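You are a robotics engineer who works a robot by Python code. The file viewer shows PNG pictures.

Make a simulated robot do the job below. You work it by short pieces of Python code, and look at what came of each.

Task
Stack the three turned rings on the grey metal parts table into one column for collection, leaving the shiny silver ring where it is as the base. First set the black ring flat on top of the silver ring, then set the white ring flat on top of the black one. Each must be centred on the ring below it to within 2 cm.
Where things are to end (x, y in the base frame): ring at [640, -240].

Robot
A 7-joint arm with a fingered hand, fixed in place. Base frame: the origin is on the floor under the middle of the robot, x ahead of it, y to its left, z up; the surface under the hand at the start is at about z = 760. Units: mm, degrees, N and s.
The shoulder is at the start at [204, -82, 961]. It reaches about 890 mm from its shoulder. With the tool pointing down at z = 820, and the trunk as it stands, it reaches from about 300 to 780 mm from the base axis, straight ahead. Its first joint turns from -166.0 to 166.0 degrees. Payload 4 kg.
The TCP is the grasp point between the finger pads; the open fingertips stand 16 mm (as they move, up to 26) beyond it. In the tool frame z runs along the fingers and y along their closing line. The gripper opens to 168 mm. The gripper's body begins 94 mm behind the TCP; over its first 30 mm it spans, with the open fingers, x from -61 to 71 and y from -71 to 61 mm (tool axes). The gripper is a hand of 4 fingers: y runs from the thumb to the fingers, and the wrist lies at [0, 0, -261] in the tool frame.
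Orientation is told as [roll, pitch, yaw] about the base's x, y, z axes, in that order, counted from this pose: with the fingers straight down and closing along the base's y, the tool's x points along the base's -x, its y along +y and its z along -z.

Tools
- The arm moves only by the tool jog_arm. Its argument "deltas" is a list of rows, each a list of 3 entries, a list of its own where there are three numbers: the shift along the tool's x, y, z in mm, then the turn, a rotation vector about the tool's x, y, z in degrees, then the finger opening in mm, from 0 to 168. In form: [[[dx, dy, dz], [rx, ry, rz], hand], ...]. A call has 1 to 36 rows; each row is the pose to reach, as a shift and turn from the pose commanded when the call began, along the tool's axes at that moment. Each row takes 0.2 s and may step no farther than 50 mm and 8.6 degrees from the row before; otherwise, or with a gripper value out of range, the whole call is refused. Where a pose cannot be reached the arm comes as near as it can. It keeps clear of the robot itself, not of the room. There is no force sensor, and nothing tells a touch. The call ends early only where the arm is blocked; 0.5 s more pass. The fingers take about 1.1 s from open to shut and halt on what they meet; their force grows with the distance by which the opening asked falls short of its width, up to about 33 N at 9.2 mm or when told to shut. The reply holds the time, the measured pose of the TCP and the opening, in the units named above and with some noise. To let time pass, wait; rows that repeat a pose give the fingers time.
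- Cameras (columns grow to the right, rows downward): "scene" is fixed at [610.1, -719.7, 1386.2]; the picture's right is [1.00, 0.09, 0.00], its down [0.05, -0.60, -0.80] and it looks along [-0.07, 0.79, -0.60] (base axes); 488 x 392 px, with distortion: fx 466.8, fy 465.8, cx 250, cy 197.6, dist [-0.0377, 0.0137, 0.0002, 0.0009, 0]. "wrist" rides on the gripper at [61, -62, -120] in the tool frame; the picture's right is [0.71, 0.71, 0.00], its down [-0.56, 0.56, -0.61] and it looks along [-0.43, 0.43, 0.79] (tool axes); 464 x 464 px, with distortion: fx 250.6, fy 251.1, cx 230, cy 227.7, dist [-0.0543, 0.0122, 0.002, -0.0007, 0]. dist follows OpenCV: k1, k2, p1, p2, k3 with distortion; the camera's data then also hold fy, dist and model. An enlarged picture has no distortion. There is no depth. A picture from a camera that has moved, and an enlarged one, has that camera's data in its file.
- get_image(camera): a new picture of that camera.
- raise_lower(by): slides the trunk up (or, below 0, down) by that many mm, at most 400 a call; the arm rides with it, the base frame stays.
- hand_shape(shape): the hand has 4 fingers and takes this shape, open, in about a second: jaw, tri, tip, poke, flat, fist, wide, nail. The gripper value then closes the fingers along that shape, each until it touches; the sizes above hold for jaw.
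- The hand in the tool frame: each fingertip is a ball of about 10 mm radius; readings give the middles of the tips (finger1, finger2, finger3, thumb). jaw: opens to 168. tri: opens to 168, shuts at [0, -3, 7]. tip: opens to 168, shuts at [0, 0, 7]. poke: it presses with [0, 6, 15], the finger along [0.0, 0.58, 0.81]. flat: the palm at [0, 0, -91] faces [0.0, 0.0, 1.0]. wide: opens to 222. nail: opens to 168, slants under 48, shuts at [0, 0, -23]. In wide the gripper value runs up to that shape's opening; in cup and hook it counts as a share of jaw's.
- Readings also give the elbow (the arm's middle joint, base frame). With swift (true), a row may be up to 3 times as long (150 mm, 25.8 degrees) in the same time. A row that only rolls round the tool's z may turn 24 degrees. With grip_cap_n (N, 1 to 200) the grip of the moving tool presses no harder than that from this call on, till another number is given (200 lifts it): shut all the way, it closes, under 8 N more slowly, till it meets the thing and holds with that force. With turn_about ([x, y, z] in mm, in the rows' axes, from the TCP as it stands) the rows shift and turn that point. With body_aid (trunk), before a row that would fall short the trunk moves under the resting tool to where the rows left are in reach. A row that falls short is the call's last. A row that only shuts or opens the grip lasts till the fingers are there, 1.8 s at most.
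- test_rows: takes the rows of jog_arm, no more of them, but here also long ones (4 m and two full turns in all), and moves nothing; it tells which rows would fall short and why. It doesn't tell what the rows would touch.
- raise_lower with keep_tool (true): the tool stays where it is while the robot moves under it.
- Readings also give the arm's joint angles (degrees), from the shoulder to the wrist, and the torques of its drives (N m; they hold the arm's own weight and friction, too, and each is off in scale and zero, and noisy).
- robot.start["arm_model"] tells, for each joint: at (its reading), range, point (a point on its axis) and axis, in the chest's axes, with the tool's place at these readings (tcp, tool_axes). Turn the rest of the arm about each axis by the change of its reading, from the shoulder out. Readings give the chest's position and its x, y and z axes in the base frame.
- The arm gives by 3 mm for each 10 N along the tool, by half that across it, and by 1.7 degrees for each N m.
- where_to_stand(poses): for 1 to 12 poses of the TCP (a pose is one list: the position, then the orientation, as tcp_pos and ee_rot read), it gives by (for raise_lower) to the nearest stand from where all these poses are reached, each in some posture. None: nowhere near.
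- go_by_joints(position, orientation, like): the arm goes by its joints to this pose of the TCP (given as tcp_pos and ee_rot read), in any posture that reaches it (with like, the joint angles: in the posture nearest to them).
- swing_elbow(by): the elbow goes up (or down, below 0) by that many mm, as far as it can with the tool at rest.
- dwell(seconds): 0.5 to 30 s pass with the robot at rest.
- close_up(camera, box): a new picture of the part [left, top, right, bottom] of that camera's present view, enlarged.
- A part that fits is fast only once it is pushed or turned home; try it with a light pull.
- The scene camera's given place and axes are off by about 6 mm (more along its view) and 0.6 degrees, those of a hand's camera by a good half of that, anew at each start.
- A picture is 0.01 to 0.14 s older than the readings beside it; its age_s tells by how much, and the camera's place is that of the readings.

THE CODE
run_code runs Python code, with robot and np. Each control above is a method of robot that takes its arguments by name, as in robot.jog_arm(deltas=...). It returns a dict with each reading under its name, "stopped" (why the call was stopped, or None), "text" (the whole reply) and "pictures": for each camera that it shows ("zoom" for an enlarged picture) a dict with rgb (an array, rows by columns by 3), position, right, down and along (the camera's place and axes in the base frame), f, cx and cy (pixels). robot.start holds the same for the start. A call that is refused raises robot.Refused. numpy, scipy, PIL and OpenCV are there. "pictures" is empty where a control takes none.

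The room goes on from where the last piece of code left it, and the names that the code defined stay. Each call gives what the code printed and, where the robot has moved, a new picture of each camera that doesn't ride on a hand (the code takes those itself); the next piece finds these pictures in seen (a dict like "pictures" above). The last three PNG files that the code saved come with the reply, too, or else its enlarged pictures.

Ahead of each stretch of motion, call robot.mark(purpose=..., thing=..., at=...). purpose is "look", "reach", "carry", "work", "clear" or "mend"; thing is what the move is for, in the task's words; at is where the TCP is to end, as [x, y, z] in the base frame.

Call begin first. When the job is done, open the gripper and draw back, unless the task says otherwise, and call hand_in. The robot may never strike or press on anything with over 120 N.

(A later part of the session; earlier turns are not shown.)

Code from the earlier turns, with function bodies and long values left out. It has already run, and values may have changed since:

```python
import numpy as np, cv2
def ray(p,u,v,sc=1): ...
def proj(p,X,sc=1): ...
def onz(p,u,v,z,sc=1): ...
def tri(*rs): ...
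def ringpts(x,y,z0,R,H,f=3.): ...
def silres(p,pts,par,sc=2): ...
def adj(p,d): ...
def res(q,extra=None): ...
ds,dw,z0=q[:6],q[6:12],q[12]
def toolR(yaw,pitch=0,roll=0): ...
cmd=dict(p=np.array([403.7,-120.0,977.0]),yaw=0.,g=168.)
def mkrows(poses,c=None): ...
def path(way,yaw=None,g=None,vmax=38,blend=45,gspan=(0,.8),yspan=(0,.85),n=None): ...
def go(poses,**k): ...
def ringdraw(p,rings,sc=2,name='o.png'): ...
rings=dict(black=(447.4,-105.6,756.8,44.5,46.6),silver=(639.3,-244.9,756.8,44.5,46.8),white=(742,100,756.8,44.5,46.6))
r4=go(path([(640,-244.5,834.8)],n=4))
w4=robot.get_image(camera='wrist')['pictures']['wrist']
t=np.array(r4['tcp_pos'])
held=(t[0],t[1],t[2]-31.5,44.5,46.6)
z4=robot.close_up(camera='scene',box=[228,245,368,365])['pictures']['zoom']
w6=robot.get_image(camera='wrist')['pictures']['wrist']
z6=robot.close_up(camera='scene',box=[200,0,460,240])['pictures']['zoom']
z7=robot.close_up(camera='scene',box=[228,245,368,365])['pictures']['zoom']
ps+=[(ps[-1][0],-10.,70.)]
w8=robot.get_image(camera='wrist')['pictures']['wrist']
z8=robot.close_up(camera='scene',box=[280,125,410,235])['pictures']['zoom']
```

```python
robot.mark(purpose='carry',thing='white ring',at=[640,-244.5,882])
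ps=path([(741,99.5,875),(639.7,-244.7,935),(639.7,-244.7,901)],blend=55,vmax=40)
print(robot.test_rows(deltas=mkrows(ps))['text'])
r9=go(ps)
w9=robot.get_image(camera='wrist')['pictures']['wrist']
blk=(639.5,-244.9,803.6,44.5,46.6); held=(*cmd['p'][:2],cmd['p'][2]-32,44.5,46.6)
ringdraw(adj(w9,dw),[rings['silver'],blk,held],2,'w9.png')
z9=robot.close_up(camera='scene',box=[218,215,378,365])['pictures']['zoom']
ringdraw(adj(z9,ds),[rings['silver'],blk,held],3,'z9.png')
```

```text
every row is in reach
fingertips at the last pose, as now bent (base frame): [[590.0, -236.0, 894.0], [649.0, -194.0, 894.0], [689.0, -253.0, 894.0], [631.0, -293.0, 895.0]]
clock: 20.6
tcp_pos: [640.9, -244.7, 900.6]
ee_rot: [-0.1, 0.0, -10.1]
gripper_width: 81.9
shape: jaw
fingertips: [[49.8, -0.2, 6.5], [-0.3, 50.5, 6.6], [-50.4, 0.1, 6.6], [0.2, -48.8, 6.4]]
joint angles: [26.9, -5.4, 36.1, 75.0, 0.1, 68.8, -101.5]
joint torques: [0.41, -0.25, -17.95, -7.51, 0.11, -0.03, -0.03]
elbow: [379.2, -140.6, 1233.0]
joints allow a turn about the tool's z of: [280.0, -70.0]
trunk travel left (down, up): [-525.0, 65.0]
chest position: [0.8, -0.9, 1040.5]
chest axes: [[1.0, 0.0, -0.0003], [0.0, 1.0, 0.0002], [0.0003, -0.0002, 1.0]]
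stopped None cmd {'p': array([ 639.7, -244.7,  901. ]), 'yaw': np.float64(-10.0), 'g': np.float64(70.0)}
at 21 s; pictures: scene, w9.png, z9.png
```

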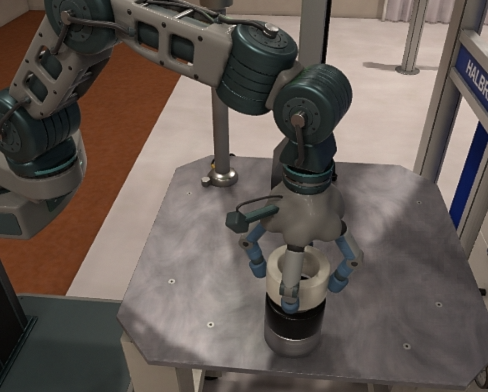

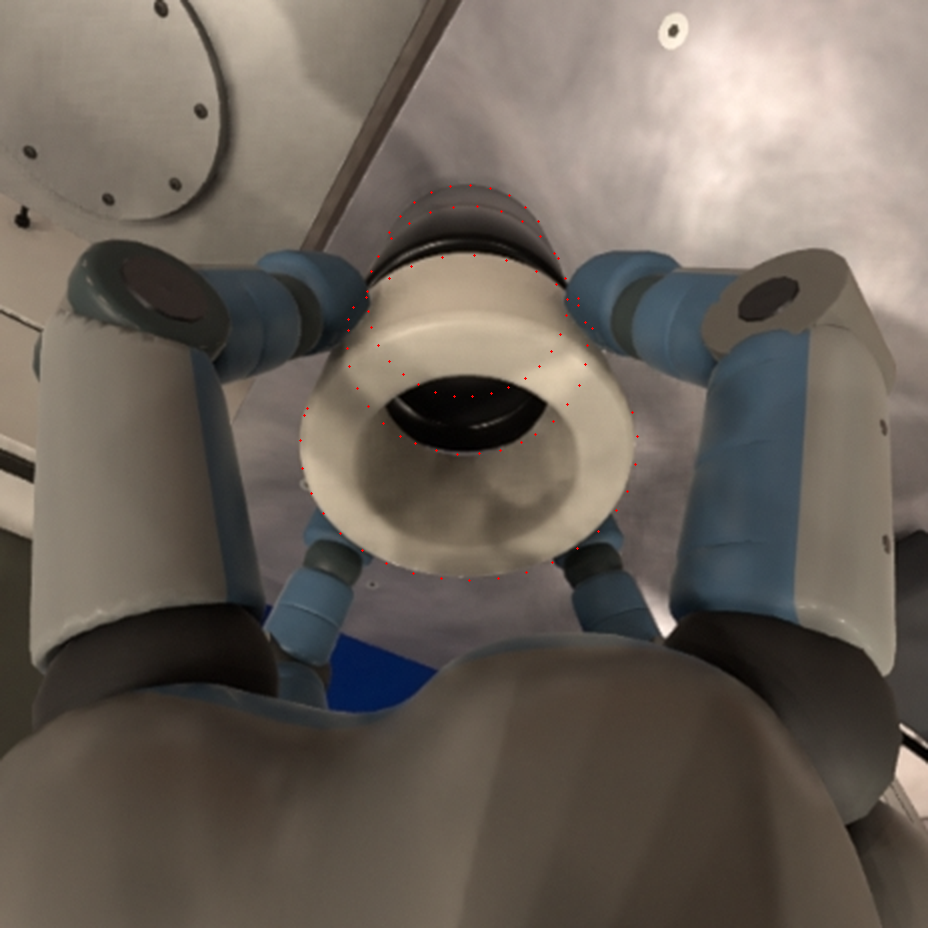

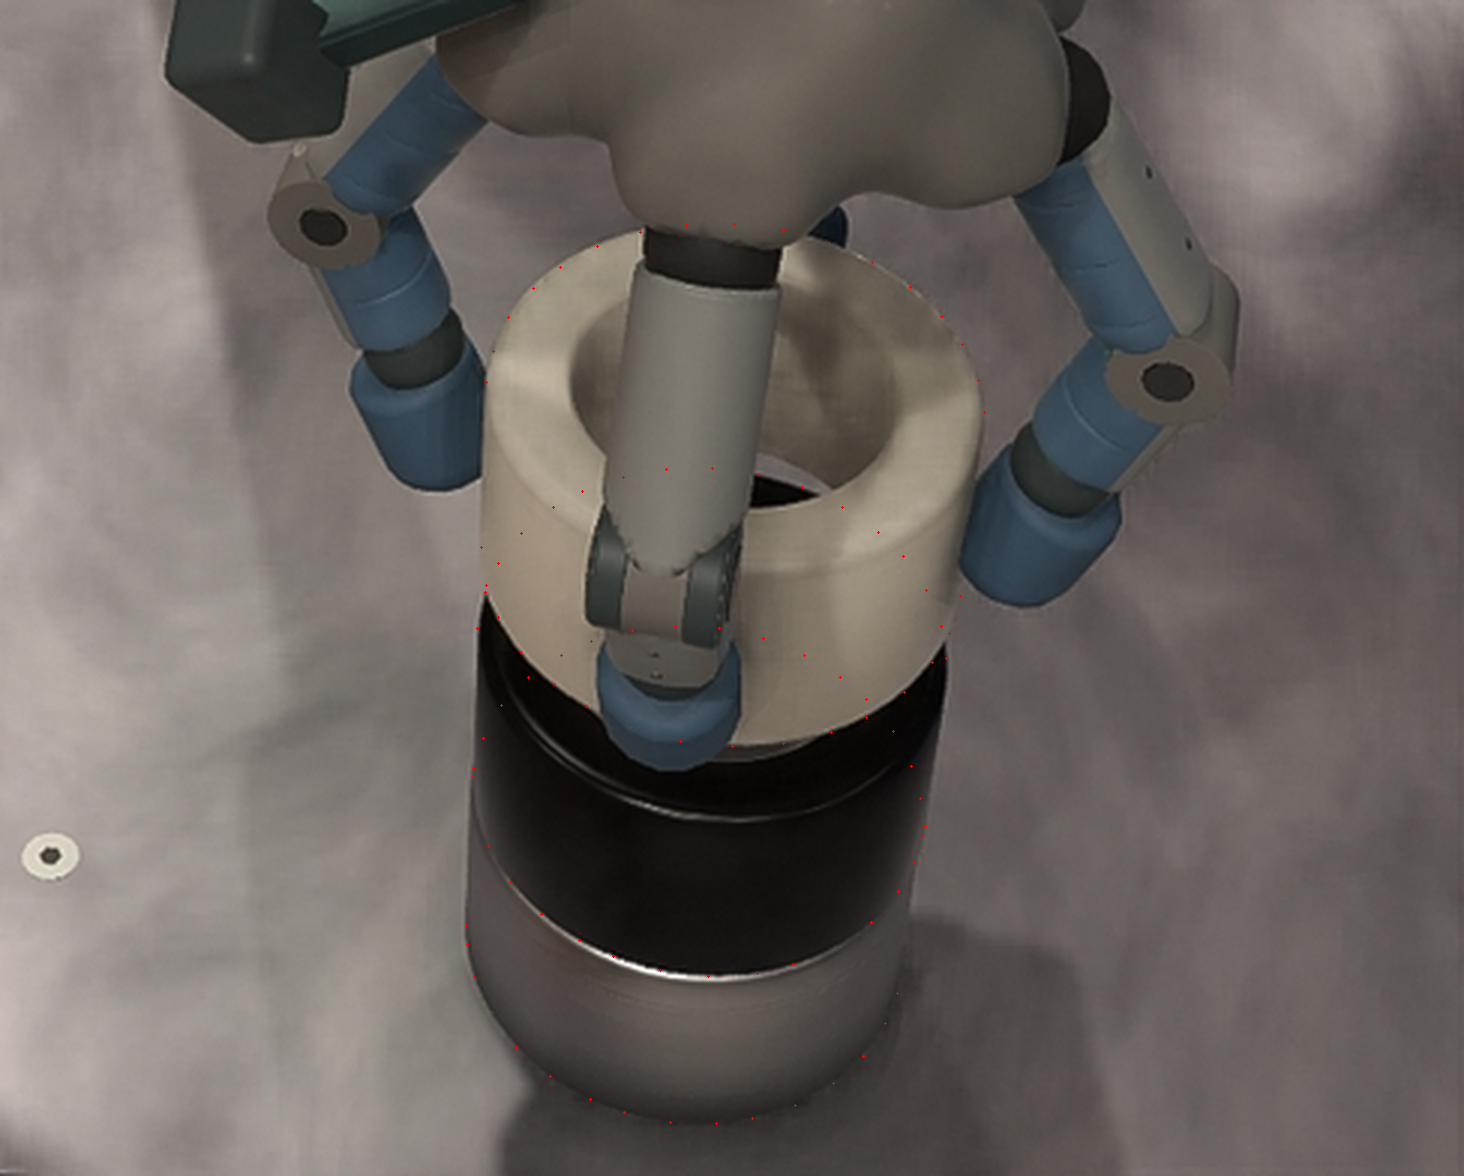

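```python
robot.mark(purpose='carry',thing='white ring',at=[639.7,-244.7,881.3])
r10=go(path([(639.7,-244.7,881.3)],n=4))
wht=(639.5,-244.9,850.2,44.5,46.6)
z10=robot.close_up(camera='scene',box=[218,215,378,365])['pictures']['zoom']
ringdraw(adj(z10,ds),[rings['silver'],blk,wht],3,'z10.png')
```

```text
clock: 21.6
tcp_pos: [638.7, -243.8, 882.3]
ee_rot: [-0.1, -0.1, -10.1]
gripper_width: 81.9
shape: jaw
fingertips: [[49.8, -0.2, 6.5], [-0.3, 50.5, 6.6], [-50.4, 0.1, 6.6], [0.2, -48.8, 6.4]]
joint angles: [26.9, -5.5, 37.3, 76.9, -0.1, 65.7, -101.2]
joint torques: [0.38, 0.18, -15.68, -6.39, -0.03, -0.01, 0.01]
elbow: [383.7, -144.9, 1228.1]
joints allow a turn about the tool's z of: [280.0, -70.0]
trunk travel left (down, up): [-525.0, 65.0]
chest position: [0.5, -0.7, 1040.6]
chest axes: [[1.0, 0.0, 0.0], [0.0, 1.0, 0.0], [0.0, 0.0, 1.0]]
stopped None cmd {'p': array([ 639.7, -244.7,  881.3]), 'yaw': np.float64(-10.0), 'g': np.float64(70.0)}
at 22 s; pictures: scene, z10.png
```

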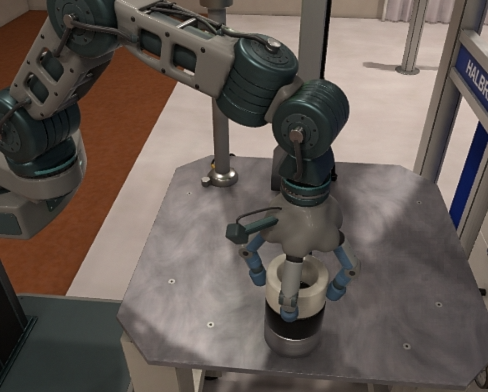

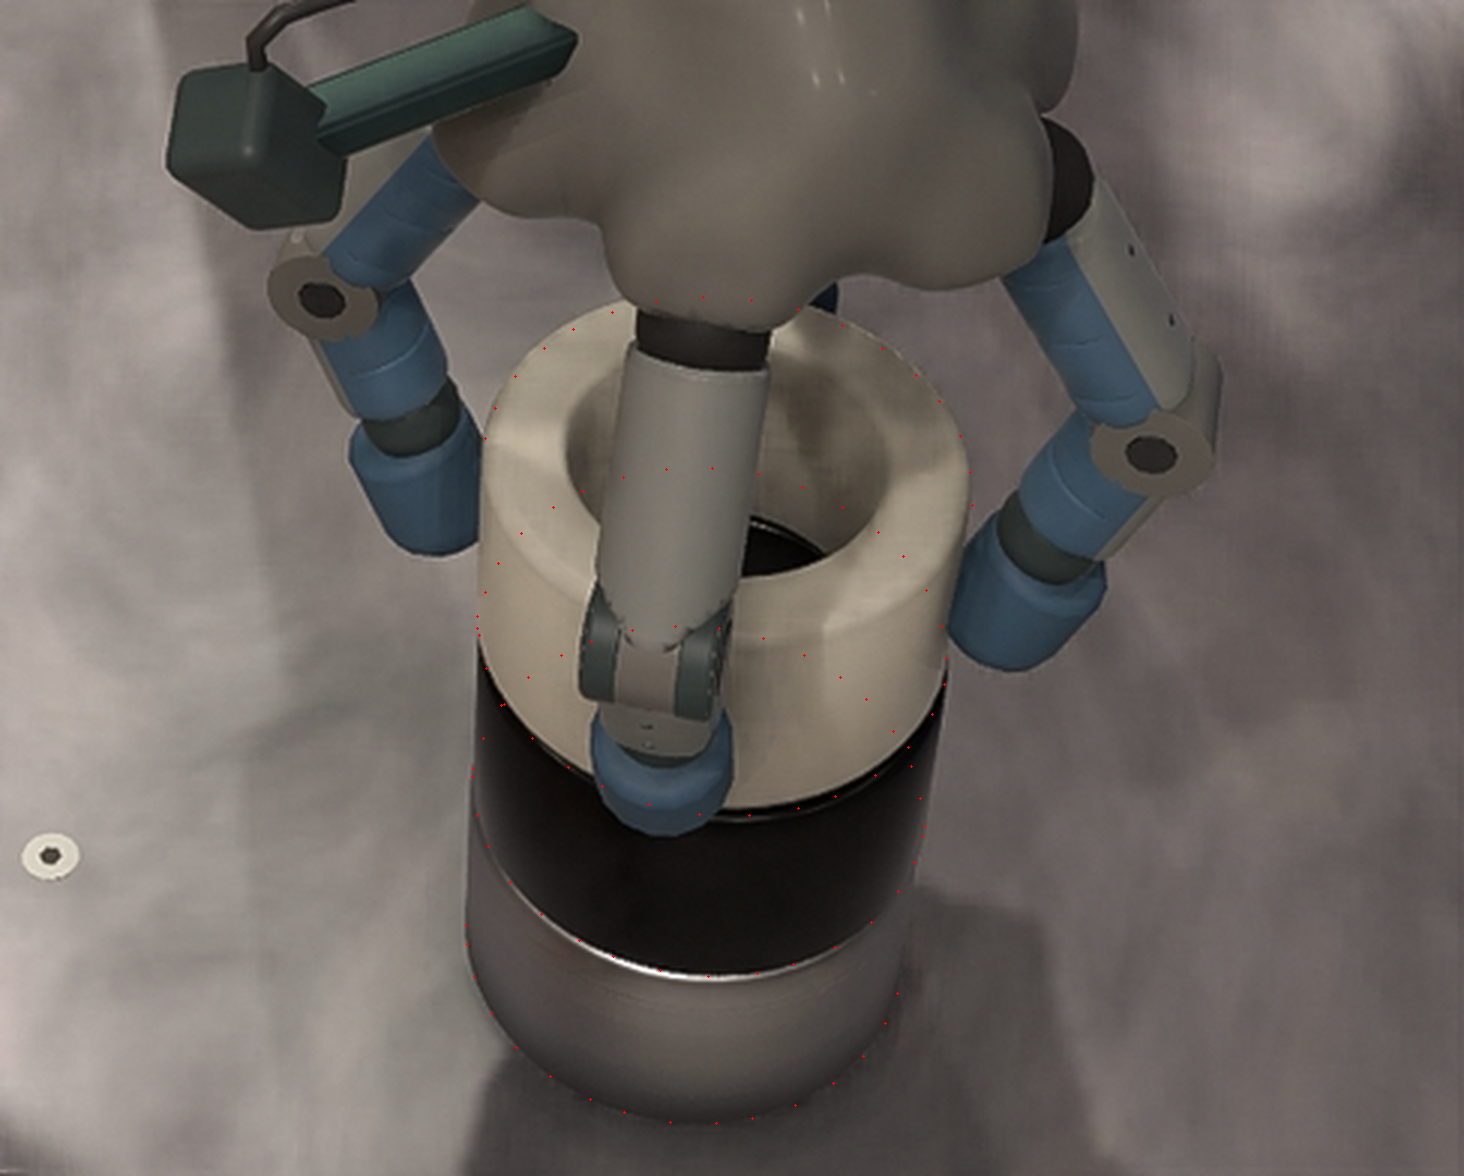

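```python
robot.mark(purpose='clear',thing='white ring',at=[590,-225,1010])
ps=[(cmd['p'].copy(),-10.,120.)]
cmd['g']=120.
ps+=path([(639.7,-244.7,985),(590,-225,1010)],g=168,gspan=(0,.7),blend=40)
r11=go(ps)
z11=robot.close_up(camera='scene',box=[218,215,378,365])['pictures']['zoom']
ringdraw(adj(z11,ds),[rings['silver'],blk,wht],3,'z11.png')
w11=robot.get_image(camera='wrist')['pictures']['wrist']
ringdraw(adj(w11,dw),[rings['silver'],blk,wht],2,'w11.png')
```

```text
clock: 24.6
tcp_pos: [591.9, -224.8, 1009.5]
ee_rot: [-0.2, -0.1, -10.1]
gripper_width: 168.1
shape: jaw
fingertips: [[94.0, 0.7, 6.7], [0.5, 93.8, 6.4], [-94.4, 0.0, 7.4], [-0.2, -94.0, 7.1]]
joint angles: [27.1, -5.9, 19.5, 78.8, 0.4, 81.5, -101.6]
joint torques: [-0.06, 0.19, -13.32, -7.27, -0.07, 0.11, 0.0]
elbow: [323.9, -121.8, 1274.0]
joints allow a turn about the tool's z of: [340.0, -140.0]
trunk travel left (down, up): [-525.0, 65.0]
chest position: [0.6, -0.7, 1040.5]
chest axes: [[1.0, 0.0, -0.0001], [0.0, 1.0, 0.0], [0.0001, 0.0, 1.0]]
stopped None cmd {'p': array([ 590., -225., 1010.]), 'yaw': np.float64(-10.0), 'g': np.float64(168.0)}
at 25 s; pictures: scene, z11.png, w11.png
```

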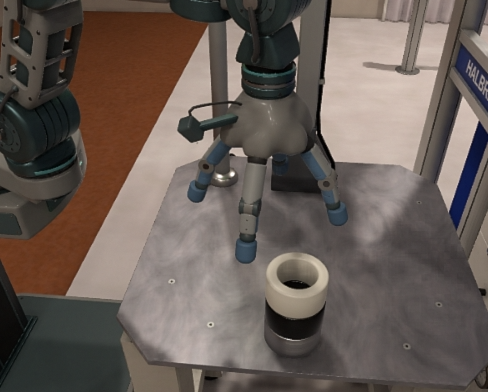

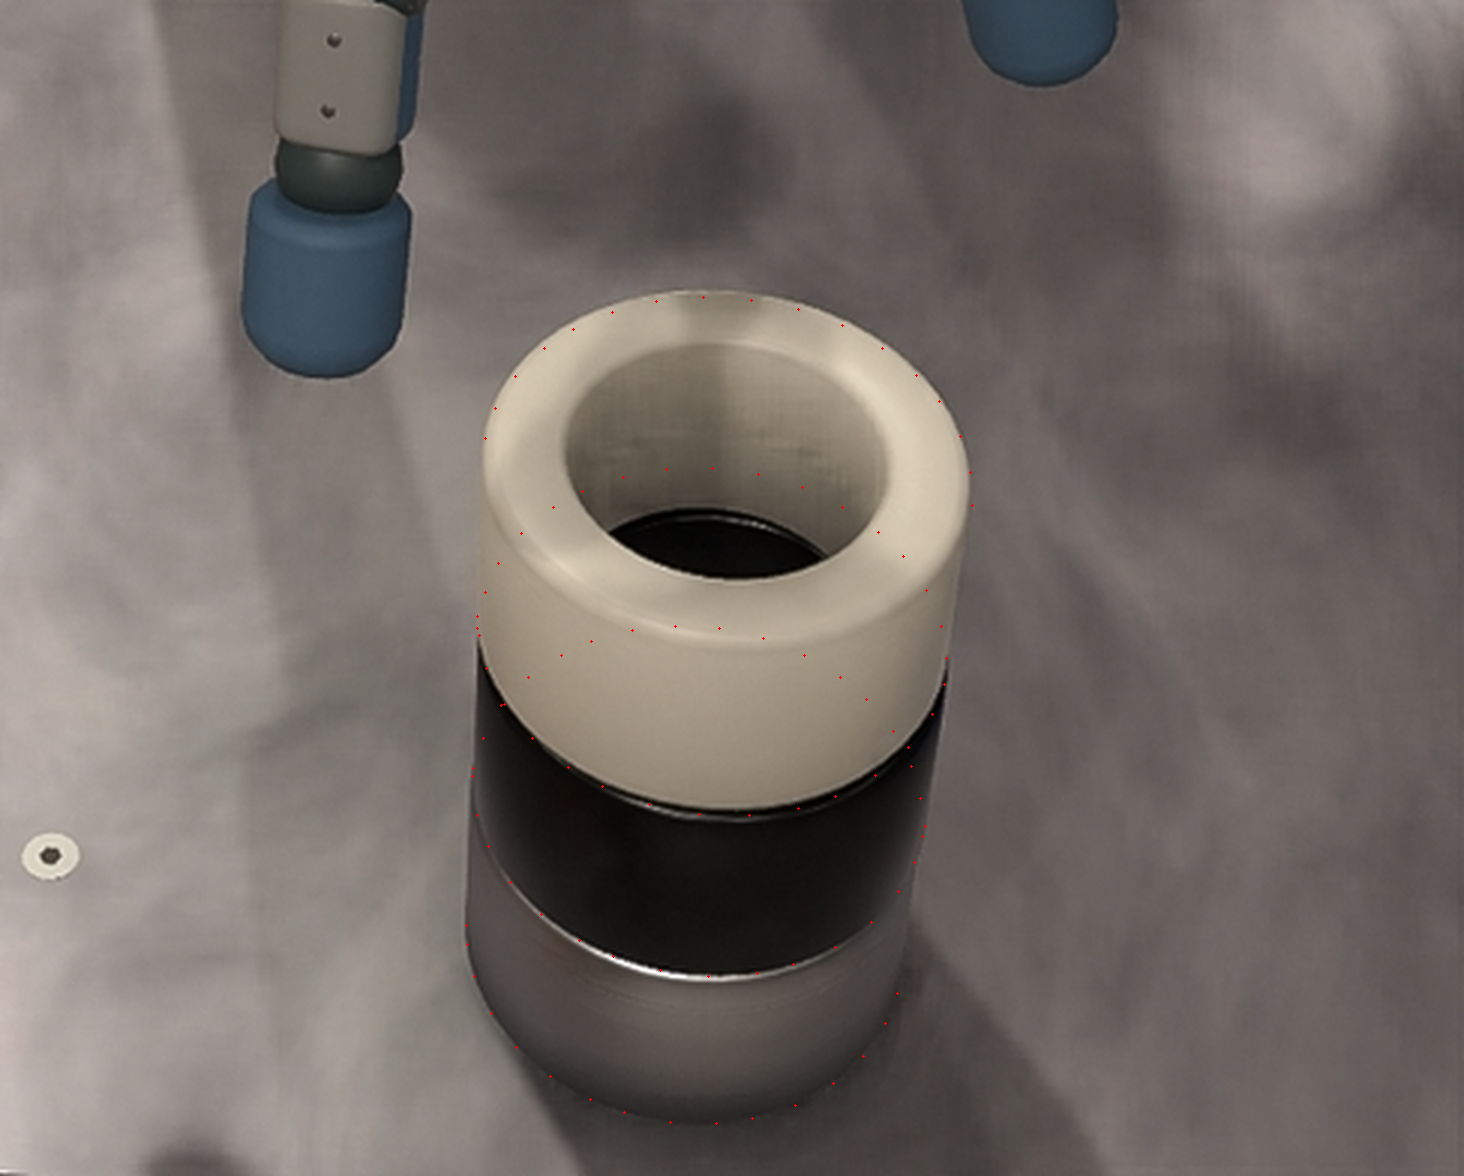

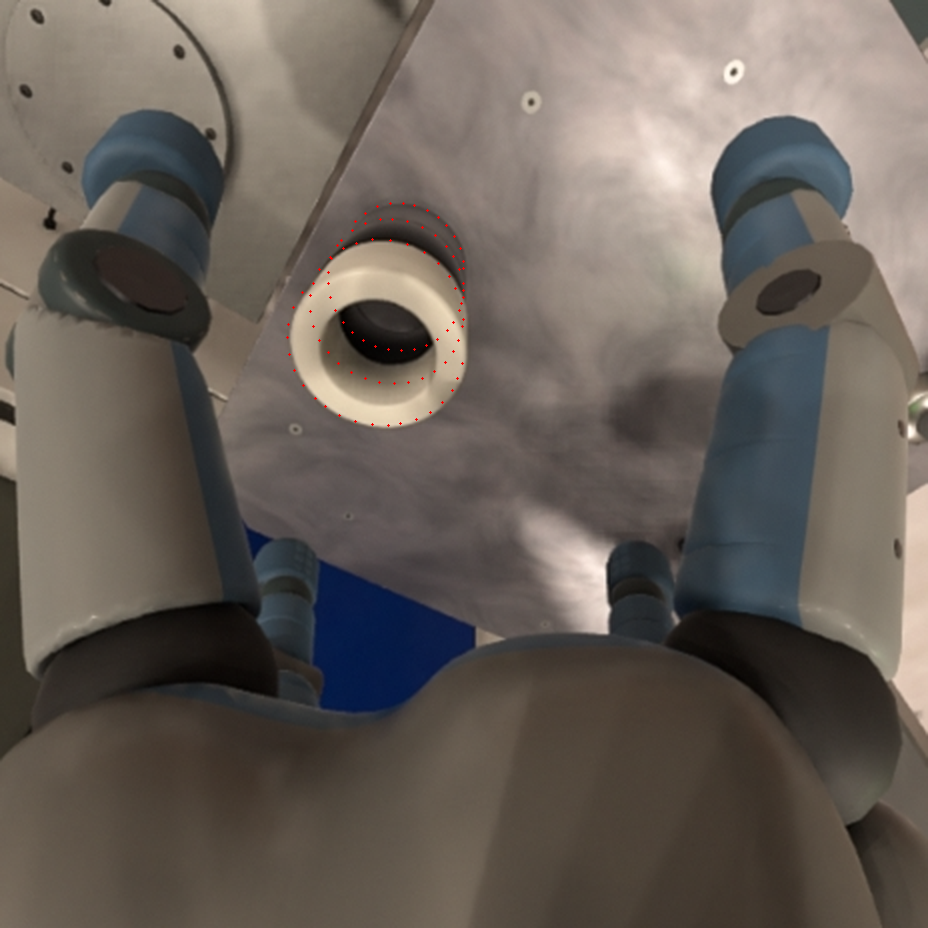

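Request:
hand_in()

```text
Handed in.
```

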